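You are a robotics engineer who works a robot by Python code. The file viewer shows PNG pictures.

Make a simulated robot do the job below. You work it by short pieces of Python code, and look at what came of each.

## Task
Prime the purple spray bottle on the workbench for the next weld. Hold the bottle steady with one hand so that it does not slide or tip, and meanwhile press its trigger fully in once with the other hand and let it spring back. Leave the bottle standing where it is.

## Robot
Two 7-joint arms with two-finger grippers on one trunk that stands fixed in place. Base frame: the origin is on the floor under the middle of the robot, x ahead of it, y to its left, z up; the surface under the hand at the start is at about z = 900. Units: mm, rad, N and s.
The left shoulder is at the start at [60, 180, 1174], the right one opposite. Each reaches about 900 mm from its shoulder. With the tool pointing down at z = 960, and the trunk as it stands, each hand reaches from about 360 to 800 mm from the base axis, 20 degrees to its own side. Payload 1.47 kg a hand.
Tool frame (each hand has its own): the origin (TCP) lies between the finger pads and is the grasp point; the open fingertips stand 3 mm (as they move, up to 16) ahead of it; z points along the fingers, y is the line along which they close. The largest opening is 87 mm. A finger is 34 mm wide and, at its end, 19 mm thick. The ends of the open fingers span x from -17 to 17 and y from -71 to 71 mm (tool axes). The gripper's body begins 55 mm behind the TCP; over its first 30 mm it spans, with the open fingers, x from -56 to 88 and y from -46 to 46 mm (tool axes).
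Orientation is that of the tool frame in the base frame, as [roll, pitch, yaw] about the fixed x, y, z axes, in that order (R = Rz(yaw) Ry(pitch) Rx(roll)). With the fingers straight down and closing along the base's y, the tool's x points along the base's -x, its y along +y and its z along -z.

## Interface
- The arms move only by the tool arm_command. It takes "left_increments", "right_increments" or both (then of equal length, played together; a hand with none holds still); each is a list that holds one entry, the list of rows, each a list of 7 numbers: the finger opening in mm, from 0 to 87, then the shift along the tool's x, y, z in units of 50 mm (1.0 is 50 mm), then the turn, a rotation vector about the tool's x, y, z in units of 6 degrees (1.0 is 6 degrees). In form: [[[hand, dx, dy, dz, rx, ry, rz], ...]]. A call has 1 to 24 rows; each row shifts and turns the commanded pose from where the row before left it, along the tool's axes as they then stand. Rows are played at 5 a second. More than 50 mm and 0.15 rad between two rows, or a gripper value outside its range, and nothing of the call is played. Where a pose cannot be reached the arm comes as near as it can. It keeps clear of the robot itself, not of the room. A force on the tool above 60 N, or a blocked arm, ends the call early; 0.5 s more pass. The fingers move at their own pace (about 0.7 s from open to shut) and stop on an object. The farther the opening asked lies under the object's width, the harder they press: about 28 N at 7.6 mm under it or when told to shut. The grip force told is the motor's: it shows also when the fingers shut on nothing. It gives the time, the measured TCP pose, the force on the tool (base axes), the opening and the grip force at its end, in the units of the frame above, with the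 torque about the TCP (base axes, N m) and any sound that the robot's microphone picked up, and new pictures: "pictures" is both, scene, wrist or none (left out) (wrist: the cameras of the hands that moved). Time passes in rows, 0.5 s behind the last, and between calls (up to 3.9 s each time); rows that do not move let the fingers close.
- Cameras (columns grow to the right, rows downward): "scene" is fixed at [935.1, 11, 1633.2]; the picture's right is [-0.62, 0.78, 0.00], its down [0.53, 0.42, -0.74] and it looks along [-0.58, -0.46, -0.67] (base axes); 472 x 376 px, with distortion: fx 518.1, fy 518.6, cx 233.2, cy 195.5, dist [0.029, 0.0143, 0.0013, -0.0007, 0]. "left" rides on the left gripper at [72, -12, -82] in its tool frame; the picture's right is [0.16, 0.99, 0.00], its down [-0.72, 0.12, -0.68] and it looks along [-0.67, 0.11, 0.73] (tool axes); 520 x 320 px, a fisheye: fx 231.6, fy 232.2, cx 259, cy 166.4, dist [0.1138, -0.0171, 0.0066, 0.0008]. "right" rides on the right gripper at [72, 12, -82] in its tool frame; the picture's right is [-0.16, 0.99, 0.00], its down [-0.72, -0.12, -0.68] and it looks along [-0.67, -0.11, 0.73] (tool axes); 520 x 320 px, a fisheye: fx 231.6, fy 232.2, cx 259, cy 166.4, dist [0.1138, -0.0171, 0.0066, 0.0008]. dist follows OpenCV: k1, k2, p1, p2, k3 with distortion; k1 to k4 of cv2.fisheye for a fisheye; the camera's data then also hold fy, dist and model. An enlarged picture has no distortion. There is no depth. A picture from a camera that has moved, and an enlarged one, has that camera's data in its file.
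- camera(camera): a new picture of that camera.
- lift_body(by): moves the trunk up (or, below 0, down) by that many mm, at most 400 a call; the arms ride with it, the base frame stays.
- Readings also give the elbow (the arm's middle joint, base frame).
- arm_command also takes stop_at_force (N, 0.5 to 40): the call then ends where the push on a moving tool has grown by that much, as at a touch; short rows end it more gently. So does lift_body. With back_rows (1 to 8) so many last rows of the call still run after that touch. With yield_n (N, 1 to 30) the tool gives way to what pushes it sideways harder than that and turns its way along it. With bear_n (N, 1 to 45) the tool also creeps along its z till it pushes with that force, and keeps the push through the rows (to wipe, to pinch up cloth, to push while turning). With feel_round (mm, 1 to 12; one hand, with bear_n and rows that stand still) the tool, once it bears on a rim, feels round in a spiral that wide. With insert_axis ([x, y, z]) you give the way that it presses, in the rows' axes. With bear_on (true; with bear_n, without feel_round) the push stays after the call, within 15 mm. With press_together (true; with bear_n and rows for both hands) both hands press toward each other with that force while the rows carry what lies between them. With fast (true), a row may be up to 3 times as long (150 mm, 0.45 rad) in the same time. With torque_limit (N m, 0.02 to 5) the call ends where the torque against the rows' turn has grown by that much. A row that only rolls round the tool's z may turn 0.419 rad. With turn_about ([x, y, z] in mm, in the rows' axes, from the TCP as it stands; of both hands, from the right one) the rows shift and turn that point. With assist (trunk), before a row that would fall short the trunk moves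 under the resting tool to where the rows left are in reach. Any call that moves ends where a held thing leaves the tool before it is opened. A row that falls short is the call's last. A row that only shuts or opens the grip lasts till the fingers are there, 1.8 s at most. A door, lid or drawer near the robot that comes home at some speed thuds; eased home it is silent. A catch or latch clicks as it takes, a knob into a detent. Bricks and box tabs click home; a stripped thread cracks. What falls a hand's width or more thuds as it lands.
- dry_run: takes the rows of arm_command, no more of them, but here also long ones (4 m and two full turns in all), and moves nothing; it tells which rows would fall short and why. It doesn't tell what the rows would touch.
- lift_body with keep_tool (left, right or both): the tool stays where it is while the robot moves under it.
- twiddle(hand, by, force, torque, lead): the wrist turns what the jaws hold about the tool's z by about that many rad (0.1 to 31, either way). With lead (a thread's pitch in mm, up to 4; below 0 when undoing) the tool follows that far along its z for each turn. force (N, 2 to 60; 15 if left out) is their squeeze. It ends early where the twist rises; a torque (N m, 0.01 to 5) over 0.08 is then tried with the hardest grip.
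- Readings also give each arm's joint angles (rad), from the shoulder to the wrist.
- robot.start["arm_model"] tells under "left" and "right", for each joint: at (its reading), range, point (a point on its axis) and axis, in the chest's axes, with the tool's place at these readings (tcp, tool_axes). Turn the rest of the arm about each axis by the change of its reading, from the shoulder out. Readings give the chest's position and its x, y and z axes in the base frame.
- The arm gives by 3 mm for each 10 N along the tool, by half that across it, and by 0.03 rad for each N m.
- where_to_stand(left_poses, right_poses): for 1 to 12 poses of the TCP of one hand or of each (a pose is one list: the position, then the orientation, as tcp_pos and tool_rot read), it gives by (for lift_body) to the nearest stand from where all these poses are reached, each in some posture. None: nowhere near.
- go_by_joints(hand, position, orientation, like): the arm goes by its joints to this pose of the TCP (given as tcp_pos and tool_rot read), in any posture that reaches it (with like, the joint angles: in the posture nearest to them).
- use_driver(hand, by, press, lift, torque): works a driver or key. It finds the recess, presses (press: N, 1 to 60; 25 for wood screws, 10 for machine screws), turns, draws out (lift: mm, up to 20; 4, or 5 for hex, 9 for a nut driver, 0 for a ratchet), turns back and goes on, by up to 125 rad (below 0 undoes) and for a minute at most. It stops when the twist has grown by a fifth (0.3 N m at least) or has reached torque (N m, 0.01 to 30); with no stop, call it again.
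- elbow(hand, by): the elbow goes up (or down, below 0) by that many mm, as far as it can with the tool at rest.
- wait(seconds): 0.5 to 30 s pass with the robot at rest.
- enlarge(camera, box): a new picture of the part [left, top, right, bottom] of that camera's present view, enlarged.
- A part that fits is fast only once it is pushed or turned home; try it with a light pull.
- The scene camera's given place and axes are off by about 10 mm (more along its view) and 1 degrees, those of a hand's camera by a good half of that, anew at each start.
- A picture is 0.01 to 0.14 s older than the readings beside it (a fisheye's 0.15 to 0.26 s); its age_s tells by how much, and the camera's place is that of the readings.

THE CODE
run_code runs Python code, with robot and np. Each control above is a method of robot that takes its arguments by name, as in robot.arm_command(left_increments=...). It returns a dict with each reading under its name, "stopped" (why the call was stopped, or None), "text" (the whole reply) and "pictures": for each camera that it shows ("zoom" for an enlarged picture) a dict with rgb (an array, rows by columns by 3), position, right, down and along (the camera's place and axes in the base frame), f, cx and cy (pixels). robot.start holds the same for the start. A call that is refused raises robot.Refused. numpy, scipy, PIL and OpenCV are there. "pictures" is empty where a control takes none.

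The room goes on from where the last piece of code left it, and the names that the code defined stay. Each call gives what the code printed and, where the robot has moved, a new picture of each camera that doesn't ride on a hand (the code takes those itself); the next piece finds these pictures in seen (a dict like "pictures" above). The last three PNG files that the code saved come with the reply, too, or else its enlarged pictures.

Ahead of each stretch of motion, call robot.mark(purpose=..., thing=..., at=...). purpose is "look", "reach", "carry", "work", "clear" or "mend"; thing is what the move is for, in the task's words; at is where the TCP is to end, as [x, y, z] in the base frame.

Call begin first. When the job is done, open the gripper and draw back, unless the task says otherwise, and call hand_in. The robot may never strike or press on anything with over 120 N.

Request:
begin()

```text
The code runs in /workdir/runs/start0.
t: 0.0
left_tcp_pos: [508.5, -52.6, 1138.9]
left_tool_rot: [-3.141, 0.001, -3.141]
left_wrist_force: [0.1, -0.8, 0.8]
left_ft_torque: [-0.03, 0.02, -0.02]
left_opening: 86.6
left_grasp_force: 0.0
left_joint angles: [-0.571, 0.654, -0.04, 1.653, -0.319, 1.042, 0.728]
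left_elbow: [273.7, 144.3, 1469.6]
right_tcp_pos: [343.1, -469.7, 1167.6]
right_tool_rot: [3.141, 0.001, -3.141]
right_wrist_force: [0.1, -0.1, 0.1]
right_ft_torque: [0.01, 0.02, 0.01]
right_opening: 86.8
right_grasp_force: 0.1
right_joint angles: [0.569, -0.035, -0.065, 1.988, -0.337, 1.002, -0.476]
right_elbow: [76.8, -318.6, 1510.8]
trunk travel left (down, up): [-173.0, 57.0]
chest position: [29.1, -0.4, 1174.8]
chest axes: [[1.0, -0.0002, 0.0], [0.0002, 1.0, 0.0], [0.0, 0.0, 1.0]]
at 0 s; pictures: scene
```

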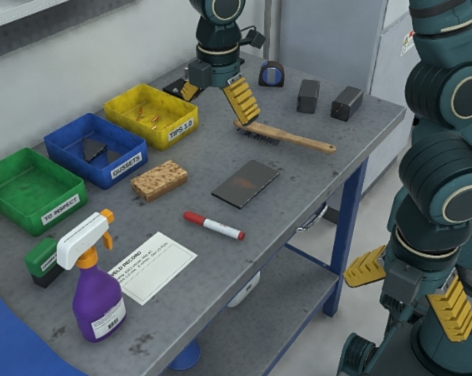

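```python
from PIL import Image
import cv2, json
print({k:(v if k not in('pictures','text') else None) for k,v in robot.start.items()})
def save(p,name,scale=1):
    im=Image.fromarray(p['rgb'])
    if scale!=1: im=im.resize((int(im.width*scale),int(im.height*scale)),Image.LANCZOS)
    im.save(name)
z=robot.enlarge(camera='scene',box=[30,190,180,350])
zp=z['pictures']['zoom']; print({k:v for k,v in zp.items() if k!='rgb'}, zp['rgb'].shape)
save(zp,'z.png')
l=robot.camera(camera='left'); r=robot.camera(camera='right')
lp=l['pictures']['left']; rp=r['pictures']['right']
print({k:v for k,v in lp.items() if k!='rgb'})
save(lp,'l.png',2); save(rp,'r.png',2)
```

```text
{'stopped': None, 'text': None, 't': 0.0, 'left_tcp_pos': [508.5, -52.6, 1138.9], 'left_tool_rot': [-3.141, 0.001, -3.141], 'left_wrist_force': [0.1, -0.8, 0.8], 'left_ft_torque': [-0.03, 0.02, -0.02], 'left_opening': 86.6, 'left_grasp_force': 0.0, 'left_joint angles': [-0.571, 0.654, -0.04, 1.653, -0.319, 1.042, 0.728], 'left_elbow': [273.7, 144.3, 1469.6], 'right_tcp_pos': [343.1, -469.7, 1167.6], 'right_tool_rot': [3.141, 0.001, -3.141], 'right_wrist_force': [0.1, -0.1, 0.1], 'right_ft_torque': [0.01, 0.02, 0.01], 'right_opening': 86.8, 'right_grasp_force': 0.1, 'right_joint angles': [0.569, -0.035, -0.065, 1.988, -0.337, 1.002, -0.476], 'right_elbow': [76.8, -318.6, 1510.8], 'trunk travel left (down, up)': [-173.0, 57.0], 'chest position': [29.1, -0.4, 1174.8], 'chest axes': [[1.0, -0.0002, 0.0], [0.0002, 1.0, 0.0], [0.0, 0.0, 1.0]], 'pictures': None, 'arm_model': {'left': {'at': [-0.57125, 0.65397, -0.03997, 1.65352, -0.31974, 1.04126, 0.72833], 'range': [[-2.25147, 2.25147], [-1.46608, 2.05949], [-2.56563, 2.56563], [0.03491, 2.56563], [-2.86234, 2.86234], [-2.00713, 2.00713], [-3.00197, 3.00197]], 'point':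 [[30.0, 122.9, -155.6], [30.0, 179.7, 0.0], [85.9, 175.7, 93.7], [242.1, 144.5, 296.1], [332.7, 79.6, 272.6], [479.8, -51.7, 157.2], [479.8, -51.7, 87.2]], 'axis': [[0.0, 0.3429, 0.9394], [0.5407, 0.7902, -0.2885], [-0.5118, 0.0369, -0.8583], [0.5136, 0.814, -0.2713], [-0.6441, 0.5747, 0.5049], [0.6658, 0.7462, 0.0], [-0.0002, 0.0001, 1.0]], 'slides': [False, False, False, False, False, False, False], 'tcp': [479.8, -51.8, -35.2], 'tool_axes': [[-1.0, 0.0001, -0.0002], [0.0001, 1.0, -0.0001], [0.0002, -0.0001, -1.0]]}, 'right': {'at': [0.56828, -0.0356, -0.06458, 1.98863, -0.33685, 1.00234, -0.47682], 'range': [[-2.25147, 2.25147], [-1.46608, 2.05949], [-2.56563, 2.56563], [0.03491, 2.56563], [-2.86234, 2.86234], [-2.00713, 2.00713], [-3.00197, 3.00197]], 'point': [[30.0, -122.9, -155.6], [30.0, -179.7, 0.0], [26.7, -215.2, 103.2], [49.3, -319.2, 337.8], [141.1, -380.5, 309.7], [312.1, -468.9, 186.8], [312.1, -468.9, 116.8]], 'axis': [[0.0, 0.3429, -0.9394], [0.5382, 0.7918, 0.289], [-0.03, -0.3247, 0.9454], [0.5913, 0.7568, 0.2787], [0.7488, -0.3868, -0.5383], [0.4591, 0.8884, 0.0001], [0.0001, 0.0001, -1.0]], 'slides': [False, False, False, False, False, False, False], 'tcp': [312.2, -468.9, -5.6], 'tool_axes': [[-1.0, 0.0002, -0.0001], [0.0002, 1.0, 0.0001], [0.0001, 0.0001, -1.0]]}}}
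{'position': array([ 935.1,   11. , 1633.2]), 'right': array([-0.6223,  0.7828,  0.    ]), 'down': array([ 0.5254,  0.4176, -0.7413]), 'along': array([-0.5803, -0.4613, -0.6712]), 'f': 1224.6, 'cx': 537.3, 'cy': 13.1, 'age_s': 0.077} (376, 472, 3)
{'position': array([ 437.1,  -63.4, 1221.6]), 'right': array([-1.592e-01,  9.873e-01,  4.000e-04]), 'down': array([0.7231, 0.1162, 0.6808]), 'along': array([ 0.6721,  0.1087, -0.7324]), 'f': 231.6, 'cx': 259.0, 'cy': 166.4, 'fy': 232.2, 'dist': array([ 0.1138, -0.0171,  0.0066,  0.0008]), 'model': 'fisheye', 'age_s': 0.246}
at 0 s; pictures: z.png, l.png, r.png
```

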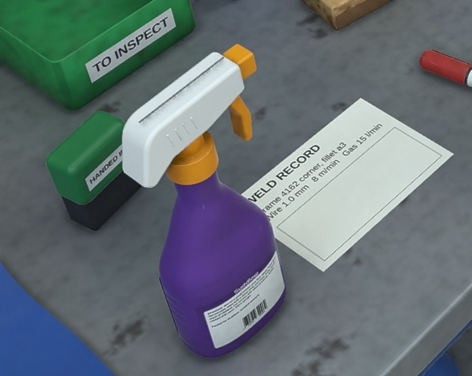

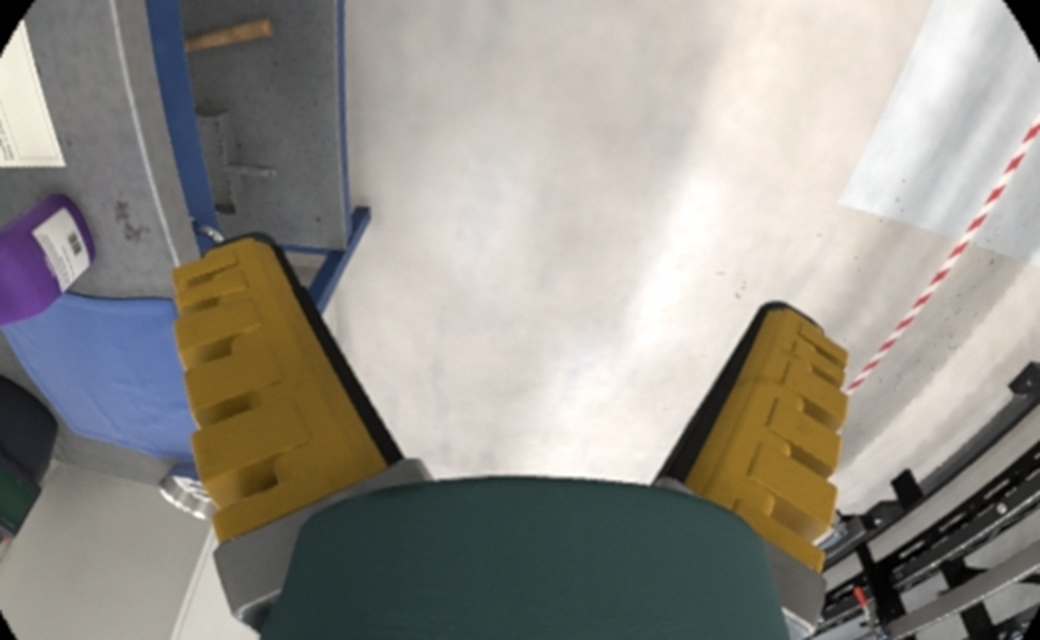

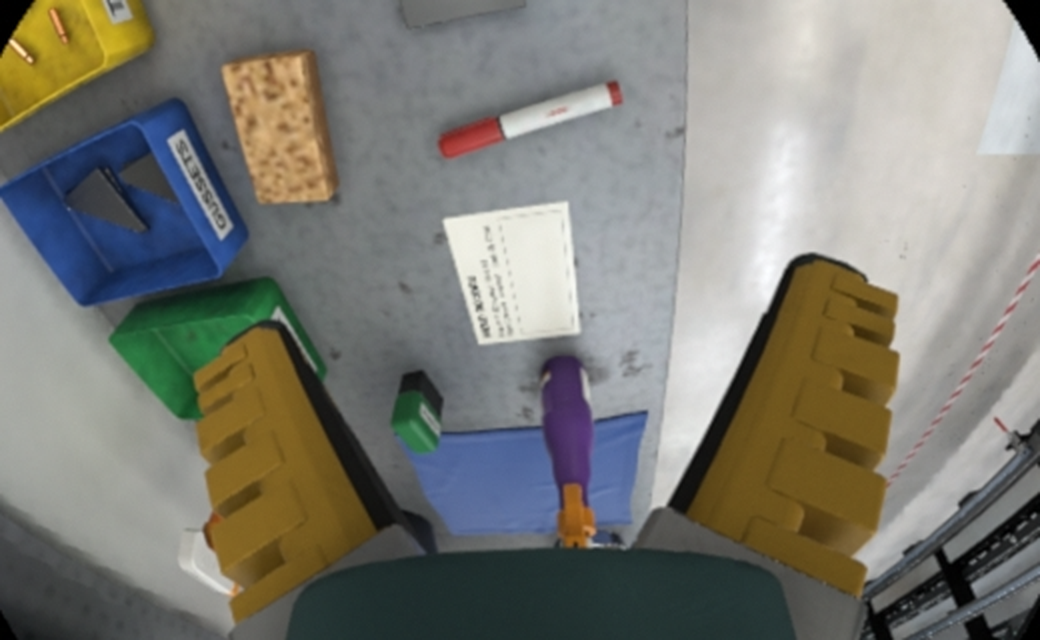

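```python
from scipy.spatial.transform import Rotation as Rot
def ray(p,u,v):
    fy=p.get('fy',p['f'])
    K=np.array([[p['f'],0,p['cx']],[0,fy,p['cy']],[0,0,1.]])
    pt=np.array([[[u,v]]],float)
    if 'dist' in p and p['dist'] is not None:
        if p.get('model')=='fisheye': q=cv2.fisheye.undistortPoints(pt,K,np.array(p['dist'],float))[0,0]
        else: q=cv2.undistortPoints(pt,K,np.array(p['dist'],float))[0,0]
    else: q=np.array([(u-p['cx'])/p['f'],(v-p['cy'])/fy])
    d=q[0]*np.array(p['right'])+q[1]*np.array(p['down'])+np.array(p['along'])
    return np.array(p['position'],float),d/np.linalg.norm(d)
def proj(p,X):
    X=np.atleast_2d(np.array(X,float))-p['position']
    c=np.stack([X@p['right'],X@p['down'],X@p['along']],1)
    fy=p.get('fy',p['f'])
    K=np.array([[p['f'],0,p['cx']],[0,fy,p['cy']],[0,0,1.]])
    if 'dist' in p and p['dist'] is not None:
        if p.get('model')=='fisheye': return cv2.fisheye.projectPoints(c[None],np.zeros(3),np.zeros(3),K,np.array(p['dist'],float))[0][0]
        return cv2.projectPoints(c,np.zeros(3),np.zeros(3),K,np.array(p['dist'],float))[0][:,0]
    return np.stack([c[:,0]/c[:,2]*p['f']+p['cx'],c[:,1]/c[:,2]*fy+p['cy']],1)
def onz(p,u,v,z):
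    o,d=ray(p,u,v); return o+d*(z-o[2])/d[2]
def tri(*rs):
    A=np.zeros((3,3));b=np.zeros(3)
    for o,d in rs:
        M=np.eye(3)-np.outer(d,d);A+=M;b+=M@o
    X=np.linalg.solve(A,b)
    return X,[round(float(np.linalg.norm(np.cross(X-o,d))),1) for o,d in rs]
np.set_printoptions(precision=3,suppress=True)
S0=robot.start['pictures']['scene']
z1=robot.enlarge(camera='scene',box=[45,200,130,280])['pictures']['zoom']; save(z1,'z1.png',2)
z2=robot.enlarge(camera='right',box=[230,170,340,285])['pictures']['zoom']; save(z2,'z2.png',2)
z3=robot.enlarge(camera='left',box=[0,70,110,190])['pictures']['zoom']; save(z3,'z3.png',2)
for z in (z1,z2,z3): print({k:v for k,v in z.items() if k!='rgb'}, z['rgb'].shape)
```

```text
{'position': array([ 935.1,   11. , 1633.2]), 'right': array([-0.622,  0.783,  0.   ]), 'down': array([ 0.525,  0.418, -0.741]), 'along': array([-0.58 , -0.461, -0.671]), 'f': 2444.0, 'cx': 920.4, 'cy': -20.9, 'age_s': 0.077} (376, 472, 3)
{'position': array([ 269.1, -456.6, 1251. ]), 'right': array([ 0.159,  0.987, -0.   ]), 'down': array([ 0.724, -0.116,  0.68 ]), 'along': array([ 0.672, -0.108, -0.733]), 'f': 955.5, 'cx': 140.4, 'cy': -15.2, 'age_s': 0.181} (520, 520, 3)
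{'position': array([ 437.1,  -63.4, 1221.6]), 'right': array([-0.159,  0.987,  0.   ]), 'down': array([0.723, 0.116, 0.681]), 'along': array([ 0.672,  0.109, -0.732]), 'f': 527.2, 'cx': 895.5, 'cy': 387.7, 'age_s': 0.246} (520, 520, 3)
at 0 s; pictures: z1.png, z2.png, z3.png
```

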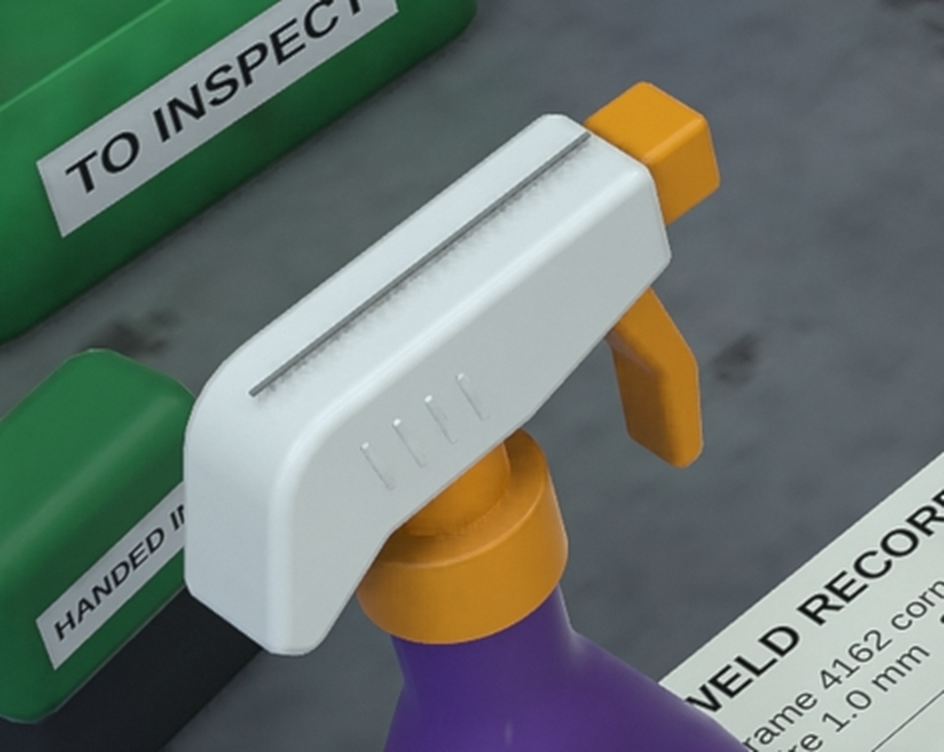

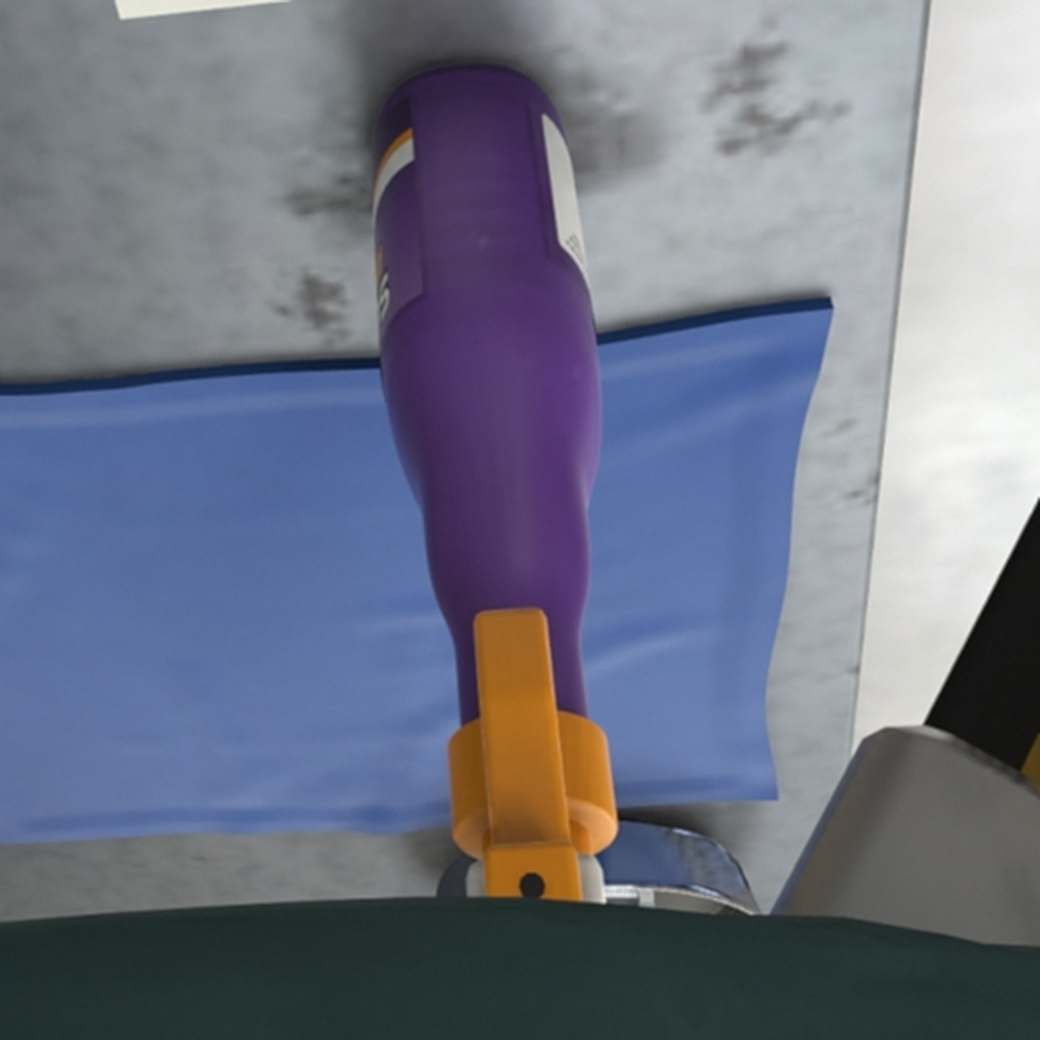

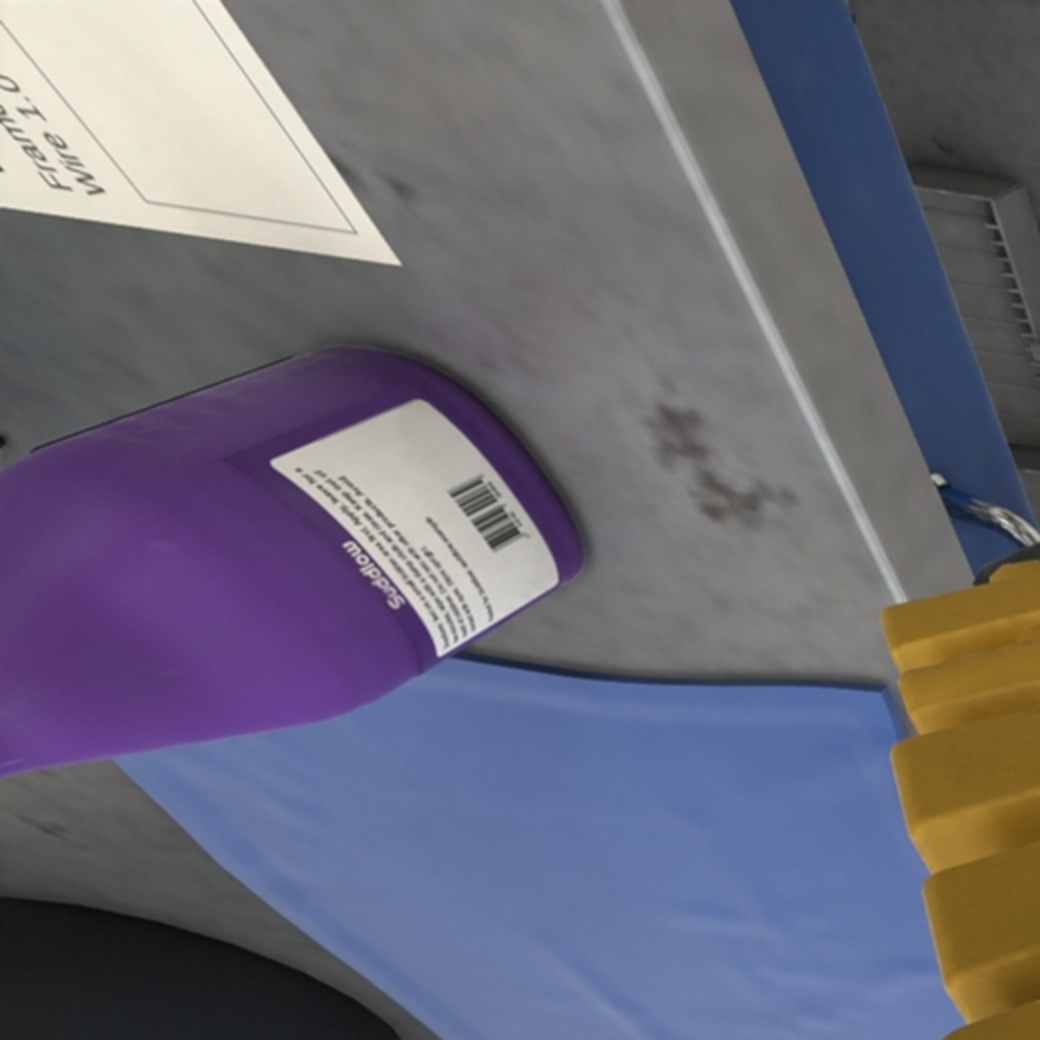

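```python
def h(u,v,s=2): return ((u+0.5)/s-0.5,(v+0.5)/s-0.5)
print('A',tri(ray(zp,324,271),ray(z3,*h(402,266)),ray(rp,*h(580,335))))
print('A LR',tri(ray(z3,*h(402,266)),ray(rp,*h(580,335))))
print('B',tri(ray(zp,453,154),ray(rp,*h(568,202))))
print('C',tri(ray(zp,362,98),ray(rp,*h(444,219))))
print('cloth',tri(ray(z3,*h(885,690)),ray(z2,*h(831,303))))
print('trig tip',tri(ray(z1,*h(668,455)),ray(z2,*h(510,610))))
print('nozzle front bottom +y',tri(ray(z1,*h(719,187)),ray(z2,*h(577,846))))
print('stain',tri(ray(z3,*h(680,435)),ray(z2,*h(750,70))))
z4=robot.enlarge(camera='right',box=[200,85,320,185])['pictures']['zoom']; save(z4,'z4.png',2)
z5=robot.enlarge(camera='scene',box=[55,255,175,365])['pictures']['zoom']; save(z5,'z5.png',2)
z6=robot.enlarge(camera='scene',box=[160,10,300,140])['pictures']['zoom']; save(z6,'z6.png',2)
```

```text
A (array([ 607.165, -447.34 ,  892.475]), [4.2, 5.9, 3.0])
A LR (array([ 601.191, -445.106,  898.96 ]), [2.3, 2.3])
B (array([ 461.271, -447.314,  884.112]), [4.3, 4.3])
C (array([ 460.427, -556.451,  879.115]), [0.6, 0.6])
cloth (array([ 743.356, -368.603,  902.847]), [2.2, 2.2])
trig tip (array([ 639.59 , -466.514, 1049.01 ]), [2.1, 2.1])
nozzle front bottom +y (array([ 625.152, -458.014, 1103.728]), [2.1, 2.1])
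stain (array([ 643.496, -392.193,  899.995]), [1.6, 1.6])
at 0 s; pictures: z4.png, z5.png, z6.png
```

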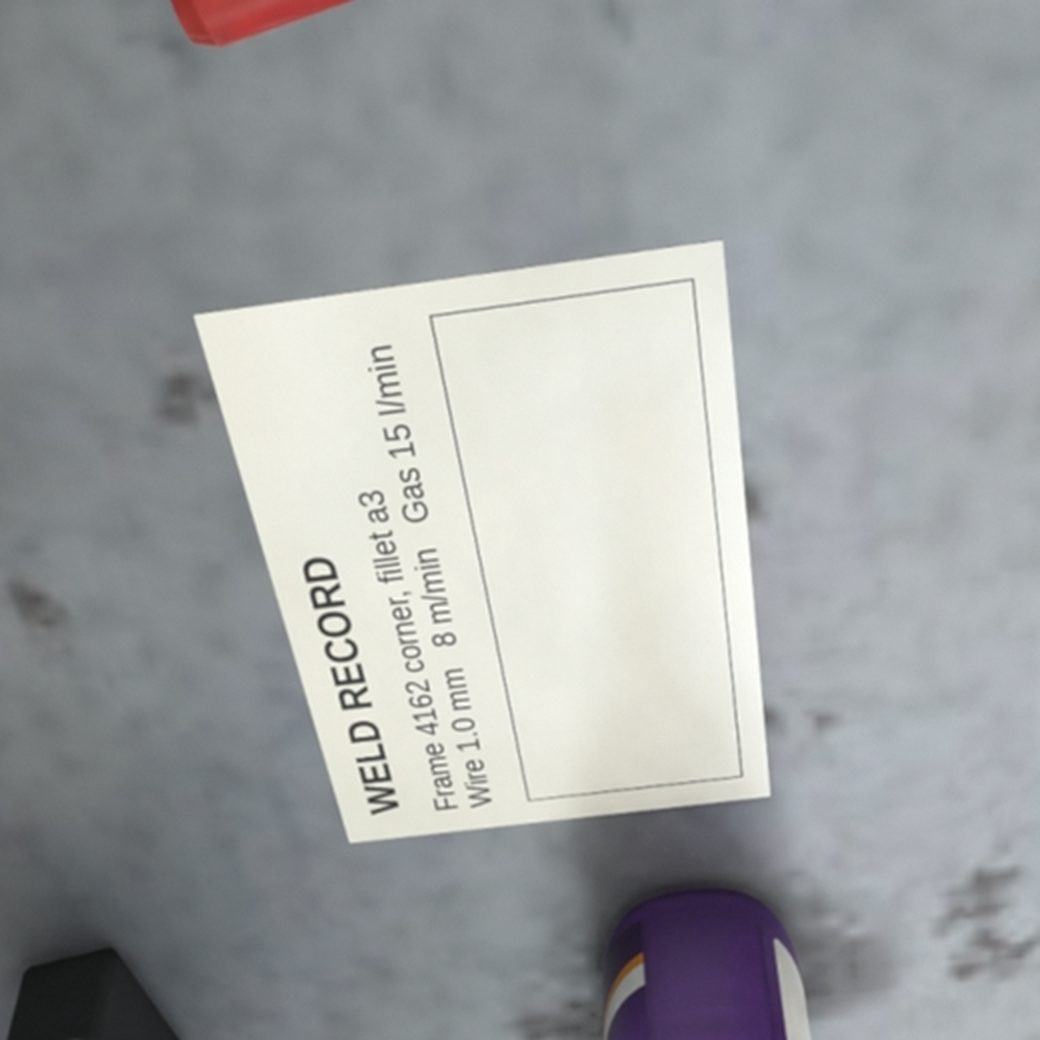

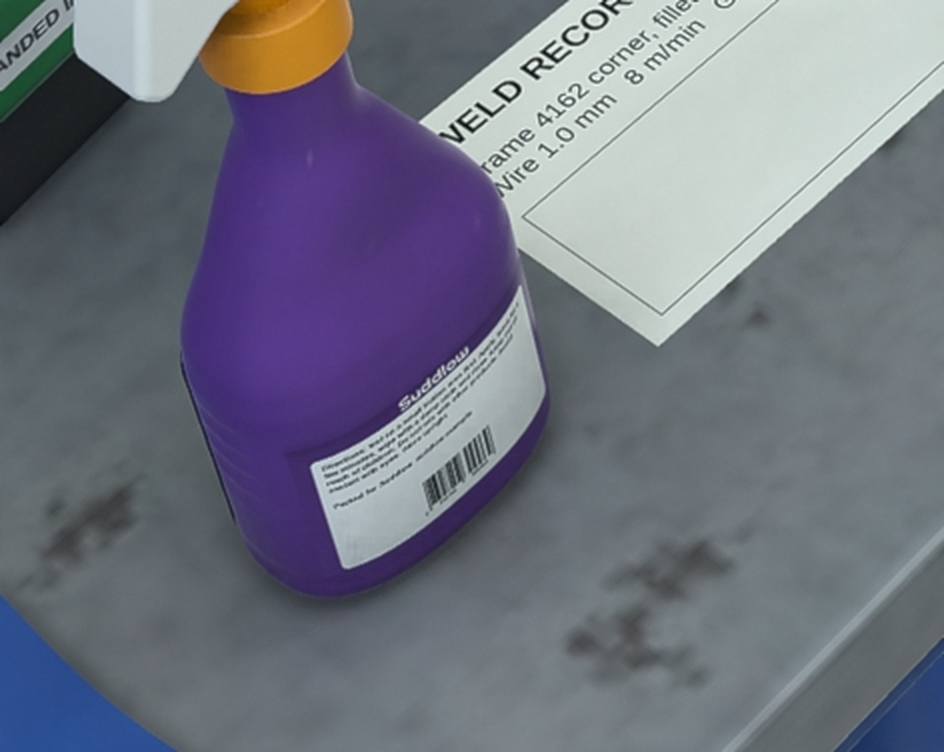

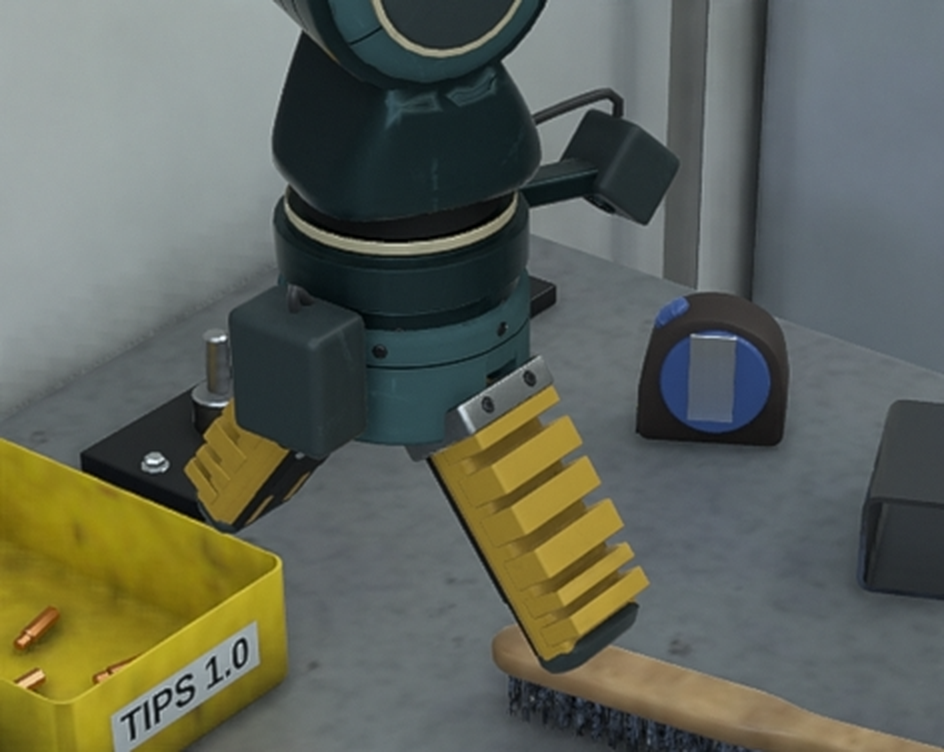

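```python
z7=robot.enlarge(camera='scene',box=[332,200,472,376])['pictures']['zoom']; save(z7,'z7.png',2)
z8=robot.enlarge(camera='scene',box=[120,140,290,260])['pictures']['zoom']; save(z8,'z8.png',2)
z9=robot.enlarge(camera='right',box=[100,0,330,120])['pictures']['zoom']; save(z9,'z9.png',2)
for z in (z7,z8,z9): print({k:v for k,v in z.items() if k!='rgb'}, z['rgb'].shape)
```

```text
{'position': array([ 935.1,   11. , 1633.2]), 'right': array([-0.622,  0.783,  0.   ]), 'down': array([ 0.525,  0.418, -0.741]), 'along': array([-0.58 , -0.461, -0.671]), 'f': 1114.6, 'cx': -57.3, 'cy': -9.4, 'age_s': 0.077} (376, 472, 3)
{'position': array([ 935.1,   11. , 1633.2]), 'right': array([-0.622,  0.783,  0.   ]), 'down': array([ 0.525,  0.418, -0.741]), 'along': array([-0.58 , -0.461, -0.671]), 'f': 1440.4, 'cx': 314.1, 'cy': 175.6, 'age_s': 0.077} (376, 472, 3)
{'position': array([ 269.1, -456.6, 1251. ]), 'right': array([ 0.159,  0.987, -0.   ]), 'down': array([ 0.724, -0.116,  0.68 ]), 'along': array([ 0.672, -0.108, -0.733]), 'f': 415.4, 'cx': 371.7, 'cy': 496.1, 'age_s': 0.181} (520, 520, 3)
at 0 s; pictures: z7.png, z8.png, z9.png
```

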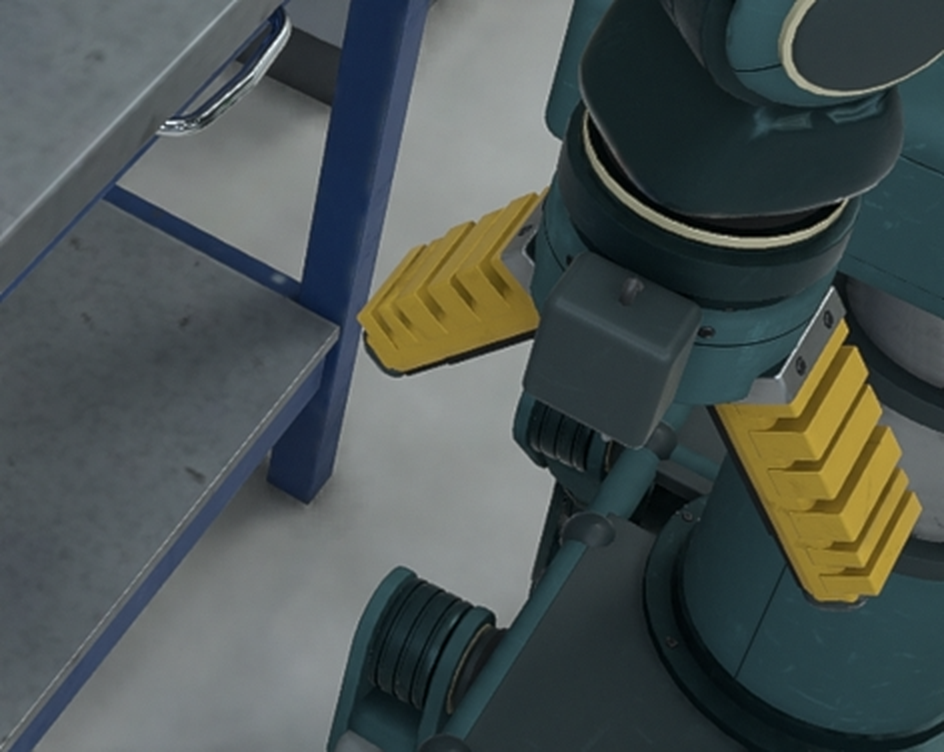

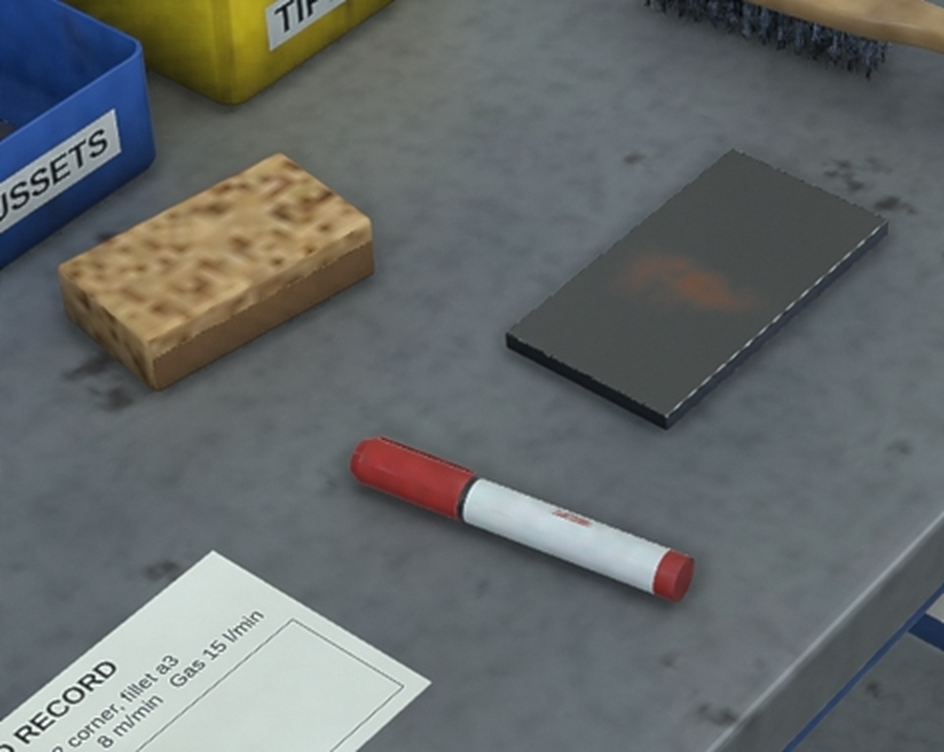

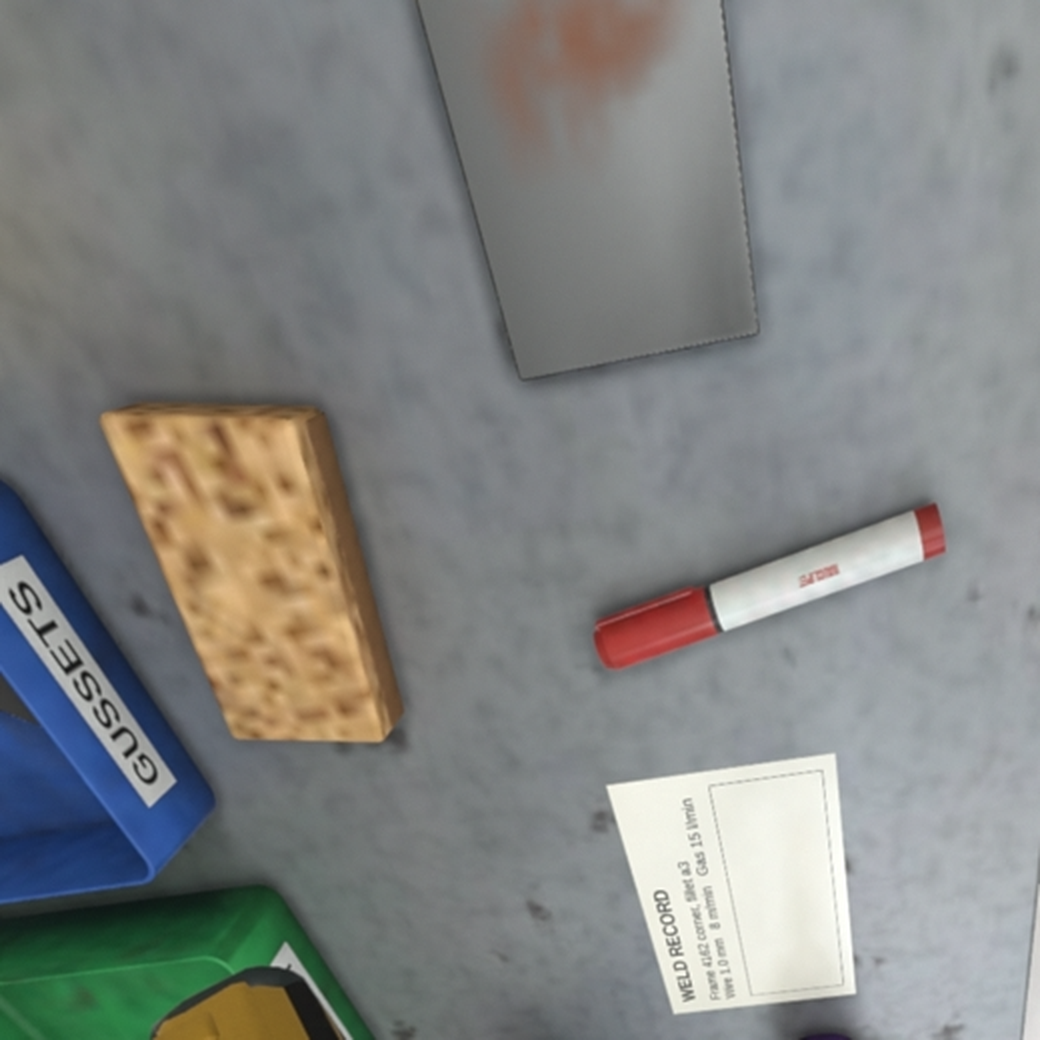

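```python
from scipy.optimize import least_squares
st=robot.start
def pose(r,hand): return np.array(r[hand+'_tcp_pos'],float),Rot.from_euler('xyz',r[hand+'_tool_rot']).as_matrix()
for p in (S0,zp,z1,z5,z6,z7,z8): p['cam']='scene'
for p in (rp,z2,z4,z9): p['cam']='right'
for p in (lp,z3): p['cam']='left'
CAL={c:np.zeros(6) for c in('scene','left','right')}
def cor(p,cal=None):
    c=(cal or CAL)[p['cam']]
    M=np.stack([p['right'],p['down'],p['along']],1)
    q=dict(p); q['position']=p['position']+M@c[:3]
    M2=M@Rot.from_rotvec(c[3:]).as_matrix()
    q['right'],q['down'],q['along']=M2.T
    return q
obs={
'A':[(z4,h(771,797)),(z5,h(659,346)),(z3,h(402,266))],
'Ai':[(z4,h(743,776)),(z5,h(662,315)),(z3,h(357,234))],
'Di':[(z4,h(528,800)),(z5,h(523,217)),(z3,h(146,202))],
'B':[(z4,h(722,240)),(z8,h(431,682))],
'Bi':[(z4,h(693,279)),(z8,h(404,687))],
'C':[(z4,h(193,315)),(z8,h(213,550))],
'Ci':[(z4,h(430,316)),(z8,h(294,619))],
'pl1':[(z9,h(522,379)),(z8,h(506,334))],
'pl2':[(z9,h(757,333)),(z8,h(667,417))],
'gus':[(z9,h(22,556)),(z8,h(121,151))],
'l1':[(z5,h(311,464)),(z3,h(441,657))],
'l2':[(z5,h(343,570)),(z3,h(560,583))],
'l3':[(z5,h(521,285)),(z3,h(270,462)),(z2,h(560,247))],
'l4':[(z5,h(546,397)),(z3,h(424,398)),(z2,h(542,113))],
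'cloth':[(z3,h(885,690)),(z2,h(831,309))],
'noz':[(z1,h(719,187)),(z2,h(577,846))],
'tip':[(z1,h(703,450)),(z2,h(545,611))],
}
flat=['A','Ai','Di','B','Bi','C','Ci']
PL=pose(st,'left');PR=pose(st,'right')
def BA():
    names=list(obs)
    X0=[tri(*[ray(cor(p),*uv) for p,uv in obs[n]])[0] for n in names]
    def un(x): return {c:x[6*i:6*i+6] for i,c in enumerate(('scene','left','right'))}
    def f(x):
        cal=un(x); r=[]
        for c,(a,b) in {'scene':(7,.012),'left':(3.5,.007),'right':(3.5,.007)}.items():
            r+=list(cal[c][:3]/np.array([a,a,a*1.4]))+list(cal[c][3:]/b)
        zt=x[18]; r.append((zt-900)/4)
        s=x[19:22]
        for P,p,uvs in((PR,z6,[(488,404),(530,378)]),(PL,z7,[(801,365),(828,318)])):
            for sg,uv in zip((-1,1),uvs):
                X=P[0]+P[1]@(s*[sg,1,1]); r+=list((proj(cor(p,cal),X)[0]-h(*uv))/p['f']*np.linalg.norm(X-p['position'])/1.5)
        for i,n in enumerate(names):
            X=x[22+3*i:25+3*i]
            for p,uv in obs[n]:
                r+=list((proj(cor(p,cal),X)[0]-uv)/p['f']*((X-p['position'])@p['along'])/0.6)
            if n in flat: r.append((X[2]-zt)/0.3)
        return np.array(r)
    x0=np.r_[CAL['scene'],CAL['left'],CAL['right'],900,10,42,-62,np.ravel(X0)]
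    s=least_squares(f,x0,x_scale='jac',loss='soft_l1')
    CAL.update(un(s.x)); print(s.cost,CAL,s.x[18:22])
    pts={n:s.x[22+3*i:25+3*i] for i,n in enumerate(names)}
    for n in names: print(n,pts[n],tri(*[ray(cor(p),*uv) for p,uv in obs[n]])[1])
    return pts
pts=BA()
print(np.linalg.norm(pts['A']-pts['B']),np.linalg.norm(pts['C']-pts['B']))
```

```text
7.24490951107059 {'scene': array([ 8.287, -3.009, -6.475,  0.011,  0.005,  0.008]), 'left': array([ 0.156,  0.858, -0.298, -0.001, -0.003,  0.   ]), 'right': array([-1.196, -0.747, 11.923,  0.003,  0.009, -0.002])} [900.827   9.382  34.121 -63.983]
A [ 598.3   -443.27   900.872] [0.1, 0.1, 0.2]
Ai [ 590.72  -449.608  900.83 ] [0.2, 0.1, 0.1]
Di [ 590.63  -501.345  900.766] [0.2, 0.2, 0.2]
B [ 451.739 -443.817  900.854] [0.1, 0.1]
Bi [ 459.031 -449.859  900.825] [0.0, 0.0]
C [ 451.655 -547.489  900.811] [0.0, 0.0]
Ci [ 458.851 -501.467  900.835] [0.2, 0.2]
pl1 [ 301.931 -534.671  907.053] [0.3, 0.3]
pl2 [ 301.771 -457.043  907.42 ] [0.1, 0.1]
gus [ 322.531 -722.349  920.415] [0.1, 0.1]
l1 [ 695.798 -445.502  959.436] [0.0, 0.0]
l2 [ 696.125 -445.39   917.119] [0.3, 0.3]
l3 [ 631.312 -446.411  958.587] [0.5, 0.3, 0.3]
l4 [ 631.863 -446.101  915.753] [0.7, 0.5, 0.3]
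cloth [ 740.992 -368.357  903.85 ] [0.0, 0.0]
noz [ 607.63  -458.799 1105.296] [0.1, 0.1]
tip [ 620.585 -459.677 1055.324] [0.1, 0.1]
146.56242708442088 103.67256374708744
at 0 s; pictures: none, as the robot has not moved
```

```python
def onpl(p,uv,n,d):
    o,r=ray(cor(p),*uv); n=np.array(n,float); return o+r*(d-o@n)/(r@n)
Y=[0,1,0];X_=[1,0,0];Z=[0,0,1]
print('nozzle corners in right',onpl(z2,h(485,848),X_,607.6),onpl(z2,h(577,846),X_,607.6),onpl(z2,h(532,885),X_,607.6))
print('tip',onpl(z2,h(474,614),X_,620.6),onpl(z2,h(547,611),X_,620.6))
for xc in (665,675):
    print('collar',xc,onpl(z2,h(450,790),X_,xc),onpl(z2,h(614,780),X_,xc))
print('body',onpl(z2,h(378,330),X_,660),onpl(z2,h(596,320),X_,660))
print('body front bottom',onpl(z2,h(470,67),Z,902))
ym=-466
for n,uv,dy in [('ridge rear',(253,394),0),('ridge front',(587,135),0),('noz top front +',(706,120),8),('noz top front -',(645,82),-8),('trig top',(650,288),6.5),('trig knee',(697,362),6.5),('trig tip',(703,450),6.5),('trig tip back',(685,467),6.5),('head rear bottom',(285,655),12),('head front bottom',(671,260),12),('collar top ctr',(455,495),0),('collar bottom ctr',(468,570),0)]:
    print(n,onpl(z1,h(*uv),Y,ym+dy))
# fingers
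def tool(P,X): return P[1].T@(X-P[0])
for n,uv in [('in root',(428,460)),('in tip',(541,660)),('tip',(560,671)),('rib last',(577,635)),('rib first',(481,448))]:
    print(n,tool(PR,onpl(z6,h(*uv),X_,343.1+16)))
for n,uv in [('in root',(707,408)),('in tip',(805,598)),('rib last',(872,575)),('in root-',(536,335)),('in tip-',(400,376)),('tip-',(366,345)),('rib-',(358,319))]:
    print(n,tool(PL,onpl(z7,h(*uv),X_,508.5+16)))
for n,uv in [('a',(590,110)),('b',(680,162)),('c',(644,224)),('d',(585,200)),('e',(617,92)),('f',(525,180))]:
    print(n,[tool(PR,onpl(z6,h(*uv),Y,-469.7+yy)) for yy in(0,12,24)])
for n,uv in [('a',(229,310)),('b',(320,345)),('c',(320,458)),('d',(237,428))]:
    print(n,tool(PR,onpl(z6,h(*uv),X_,343.1+55)))
```

```text
nozzle corners in right [ 607.6   -474.181 1104.51 ] [ 607.6   -458.7   1105.229] [ 607.6   -466.874 1111.087]
tip [ 620.6   -473.216 1054.647] [ 620.6   -459.184 1055.252]
collar 665 [ 665.    -482.967 1068.647] [ 665.    -449.712 1069.018]
collar 675 [ 675.    -483.584 1064.193] [ 675.    -449.473 1064.573]
body [ 660.    -492.443  956.151] [ 660.    -439.428  959.411]
body front bottom [ 627.099 -462.746  902.   ]
ridge rear [ 688.349 -466.    1121.134]
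ridge front [ 624.062 -466.    1124.783]
noz top front + [ 608.001 -458.    1120.564]
noz top front - [ 606.645 -474.    1118.456]
trig top [ 623.571 -459.5   1095.209]
trig knee [ 618.238 -459.5   1074.138]
trig tip [ 620.813 -459.5   1055.721]
trig tip back [ 624.807 -459.5   1055.109]
head rear bottom [ 701.942 -454.    1084.341]
head front bottom [ 622.329 -454.    1103.787]
collar top ctr [ 661.719 -466.    1076.178]
collar bottom ctr [ 663.073 -466.    1059.942]
in root [-16.055  18.34  -44.411]
in tip [-16.029  58.341   5.578]
tip [-16.032  65.09    6.528]
rib last [-16.05   70.799  -7.778]
rib first [-16.077  37.16  -54.746]
in root [-16.052  18.372 -40.925]
in tip [-16.026  57.52    8.015]
rib last [-16.054  69.    -13.156]
in root- [-16.019 -27.844 -35.459]
in tip- [-15.956 -61.133   7.635]
tip- [-15.954 -72.897   2.618]
rib- [-15.961 -76.838  -6.018]
a [array([  82.362,    0.112, -106.633]), array([  65.865,   12.108, -115.583]), array([  49.368,   24.103, -124.534])]
b [array([129.257,   0.12 , -73.925]), array([111.609,  12.116, -83.679]), array([ 93.961,  24.111, -93.432])]
c [array([111.313,   0.102, -60.686]), array([ 94.105,  12.098, -70.764]), array([ 76.897,  24.094, -80.842])]
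d [array([ 80.792,   0.095, -79.807]), array([ 64.333,  12.091, -89.415]), array([ 47.875,  24.087, -99.024])]
e [array([  95.443,    0.12 , -107.498]), array([  78.625,   12.116, -116.427]), array([  61.807,   24.111, -125.356])]
f [array([ 51.802,   0.088, -96.655]), array([  36.055,   12.084, -105.85 ]), array([  20.308,   24.08 , -115.045])]
a [-55.085 -16.902 -94.754]
b [-55.104  14.745 -94.771]
c [-55.069  12.93  -60.892]
d [-55.05  -16.838 -59.677]
at 0 s; pictures: none, as the robot has not moved
```

```python
AM=st['arm_model']
def FK(hand,q,chest=None):
    m=AM[hand]; chest=np.array(st['chest position'] if chest is None else chest)
    R=np.eye(3);t=np.zeros(3);P=[]
    for a,p,q0,qq in zip(m['axis'],m['point'],m['at'],q):
        p=np.array(p);P.append(R@p+t+chest)
        Ri=Rot.from_rotvec(np.array(a)/np.linalg.norm(a)*(qq-q0)).as_matrix()
        t=t+R@(p-Ri@p);R=R@Ri
    return R@np.array(m['tcp'])+t+chest,R@np.array(m['tool_axes']).T,np.array(P)
for q4 in (0.035,0.2,0.4,0.6,0.8,1.0):
    q=list(AM['left']['at']);q[3]=q4;P=FK('left',q)[2];print(q4,np.linalg.norm(P[5]-P[1]))
def Rtool(yaw,pitch,roll=0):
    y,p=np.radians([yaw,pitch])
    z=np.array([np.cos(y)*np.cos(p),np.sin(y)*np.cos(p),-np.sin(p)]); yy=np.array([-np.sin(y),np.cos(y),0])
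    return np.stack([np.cross(yy,z),yy,z],1)@Rot.from_euler('z',roll,degrees=True).as_matrix()
def rows_from(P0,seq):
    p,R=P0;out=[]
    for q,Q,g in seq:
        out.append([float(g)]+list(map(float,R.T@(q-p)/50))+list(map(float,Rot.from_matrix(R.T@Q).as_rotvec()/np.radians(6))))
        p,R=q,Q
    return out
def path(P0,P1,n,g0,g1,ctrl=None,ease=True):
    rv=Rot.from_matrix(P0[1].T@P1[1]).as_rotvec();seq=[]
    for i in range(1,n+1):
        u=i/n; s=0.5*u+0.5*(3*u*u-2*u**3) if ease else u
        p=P0[0]+(P1[0]-P0[0])*s if ctrl is None else (1-s)**2*P0[0]+2*s*(1-s)*np.array(ctrl)+s*s*P1[0]
        seq.append((p,P0[1]@Rot.from_rotvec(rv*s).as_matrix(),g1))
    return seq
for pit in (90,85,80):
    T=(np.array([670,-466,1110.]),Rtool(0,pit))
    print(pit,robot.dry_run(right_increments=[rows_from(PR,path(PR,T,12,87,87))])['text'])
for yaw,pit,roll in ((-50,10,0),(-65,10,0),(-72,8,0),(-80,8,0),(-35,10,0),(-50,25,0),(-70,10,40),(-70,10,-40)):
    T=(np.array([620,-468,1055.]),Rtool(yaw,pit,roll))
    print(yaw,pit,roll,np.linalg.norm(T[0]-192*T[1][:,2]-[59,179.3,1174.8]),robot.dry_run(left_increments=[rows_from(PL,path(PL,T,20,0,0))])['text'])
za=robot.enlarge(camera='right',box=[320,110,470,290])['pictures']['zoom']; za['cam']='right'; save(za,'za.png',2)
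zb=robot.enlarge(camera='scene',box=[215,65,275,130])['pictures']['zoom']; zb['cam']='scene'; save(zb,'zb.png',2)
```

```text
0.035 701.1773412533175
0.2 703.973615326092
0.4 700.9536693805886
0.6 690.9412134105734
0.8 674.0367854518245
1.0 650.410196960119
90 every row is in reach
85 every row is in reach
80 every row is in reach
-50 10 0 673.0973805334014 every row is in reach
-65 10 0 682.2277055168545 every row is in reach
-72 8 0 691.7463777605285 every row is in reach
-80 8 0 706.4582594691179 every row is in reach
-35 10 0 680.2630463913417 every row is in reach
-50 25 0 683.6840756571967 every row is in reach
-70 10 40 688.7390359058751 every row is in reach
-70 10 -40 688.7390359058751 every row is in reach
at 0 s; pictures: scene, za.png, zb.png
```

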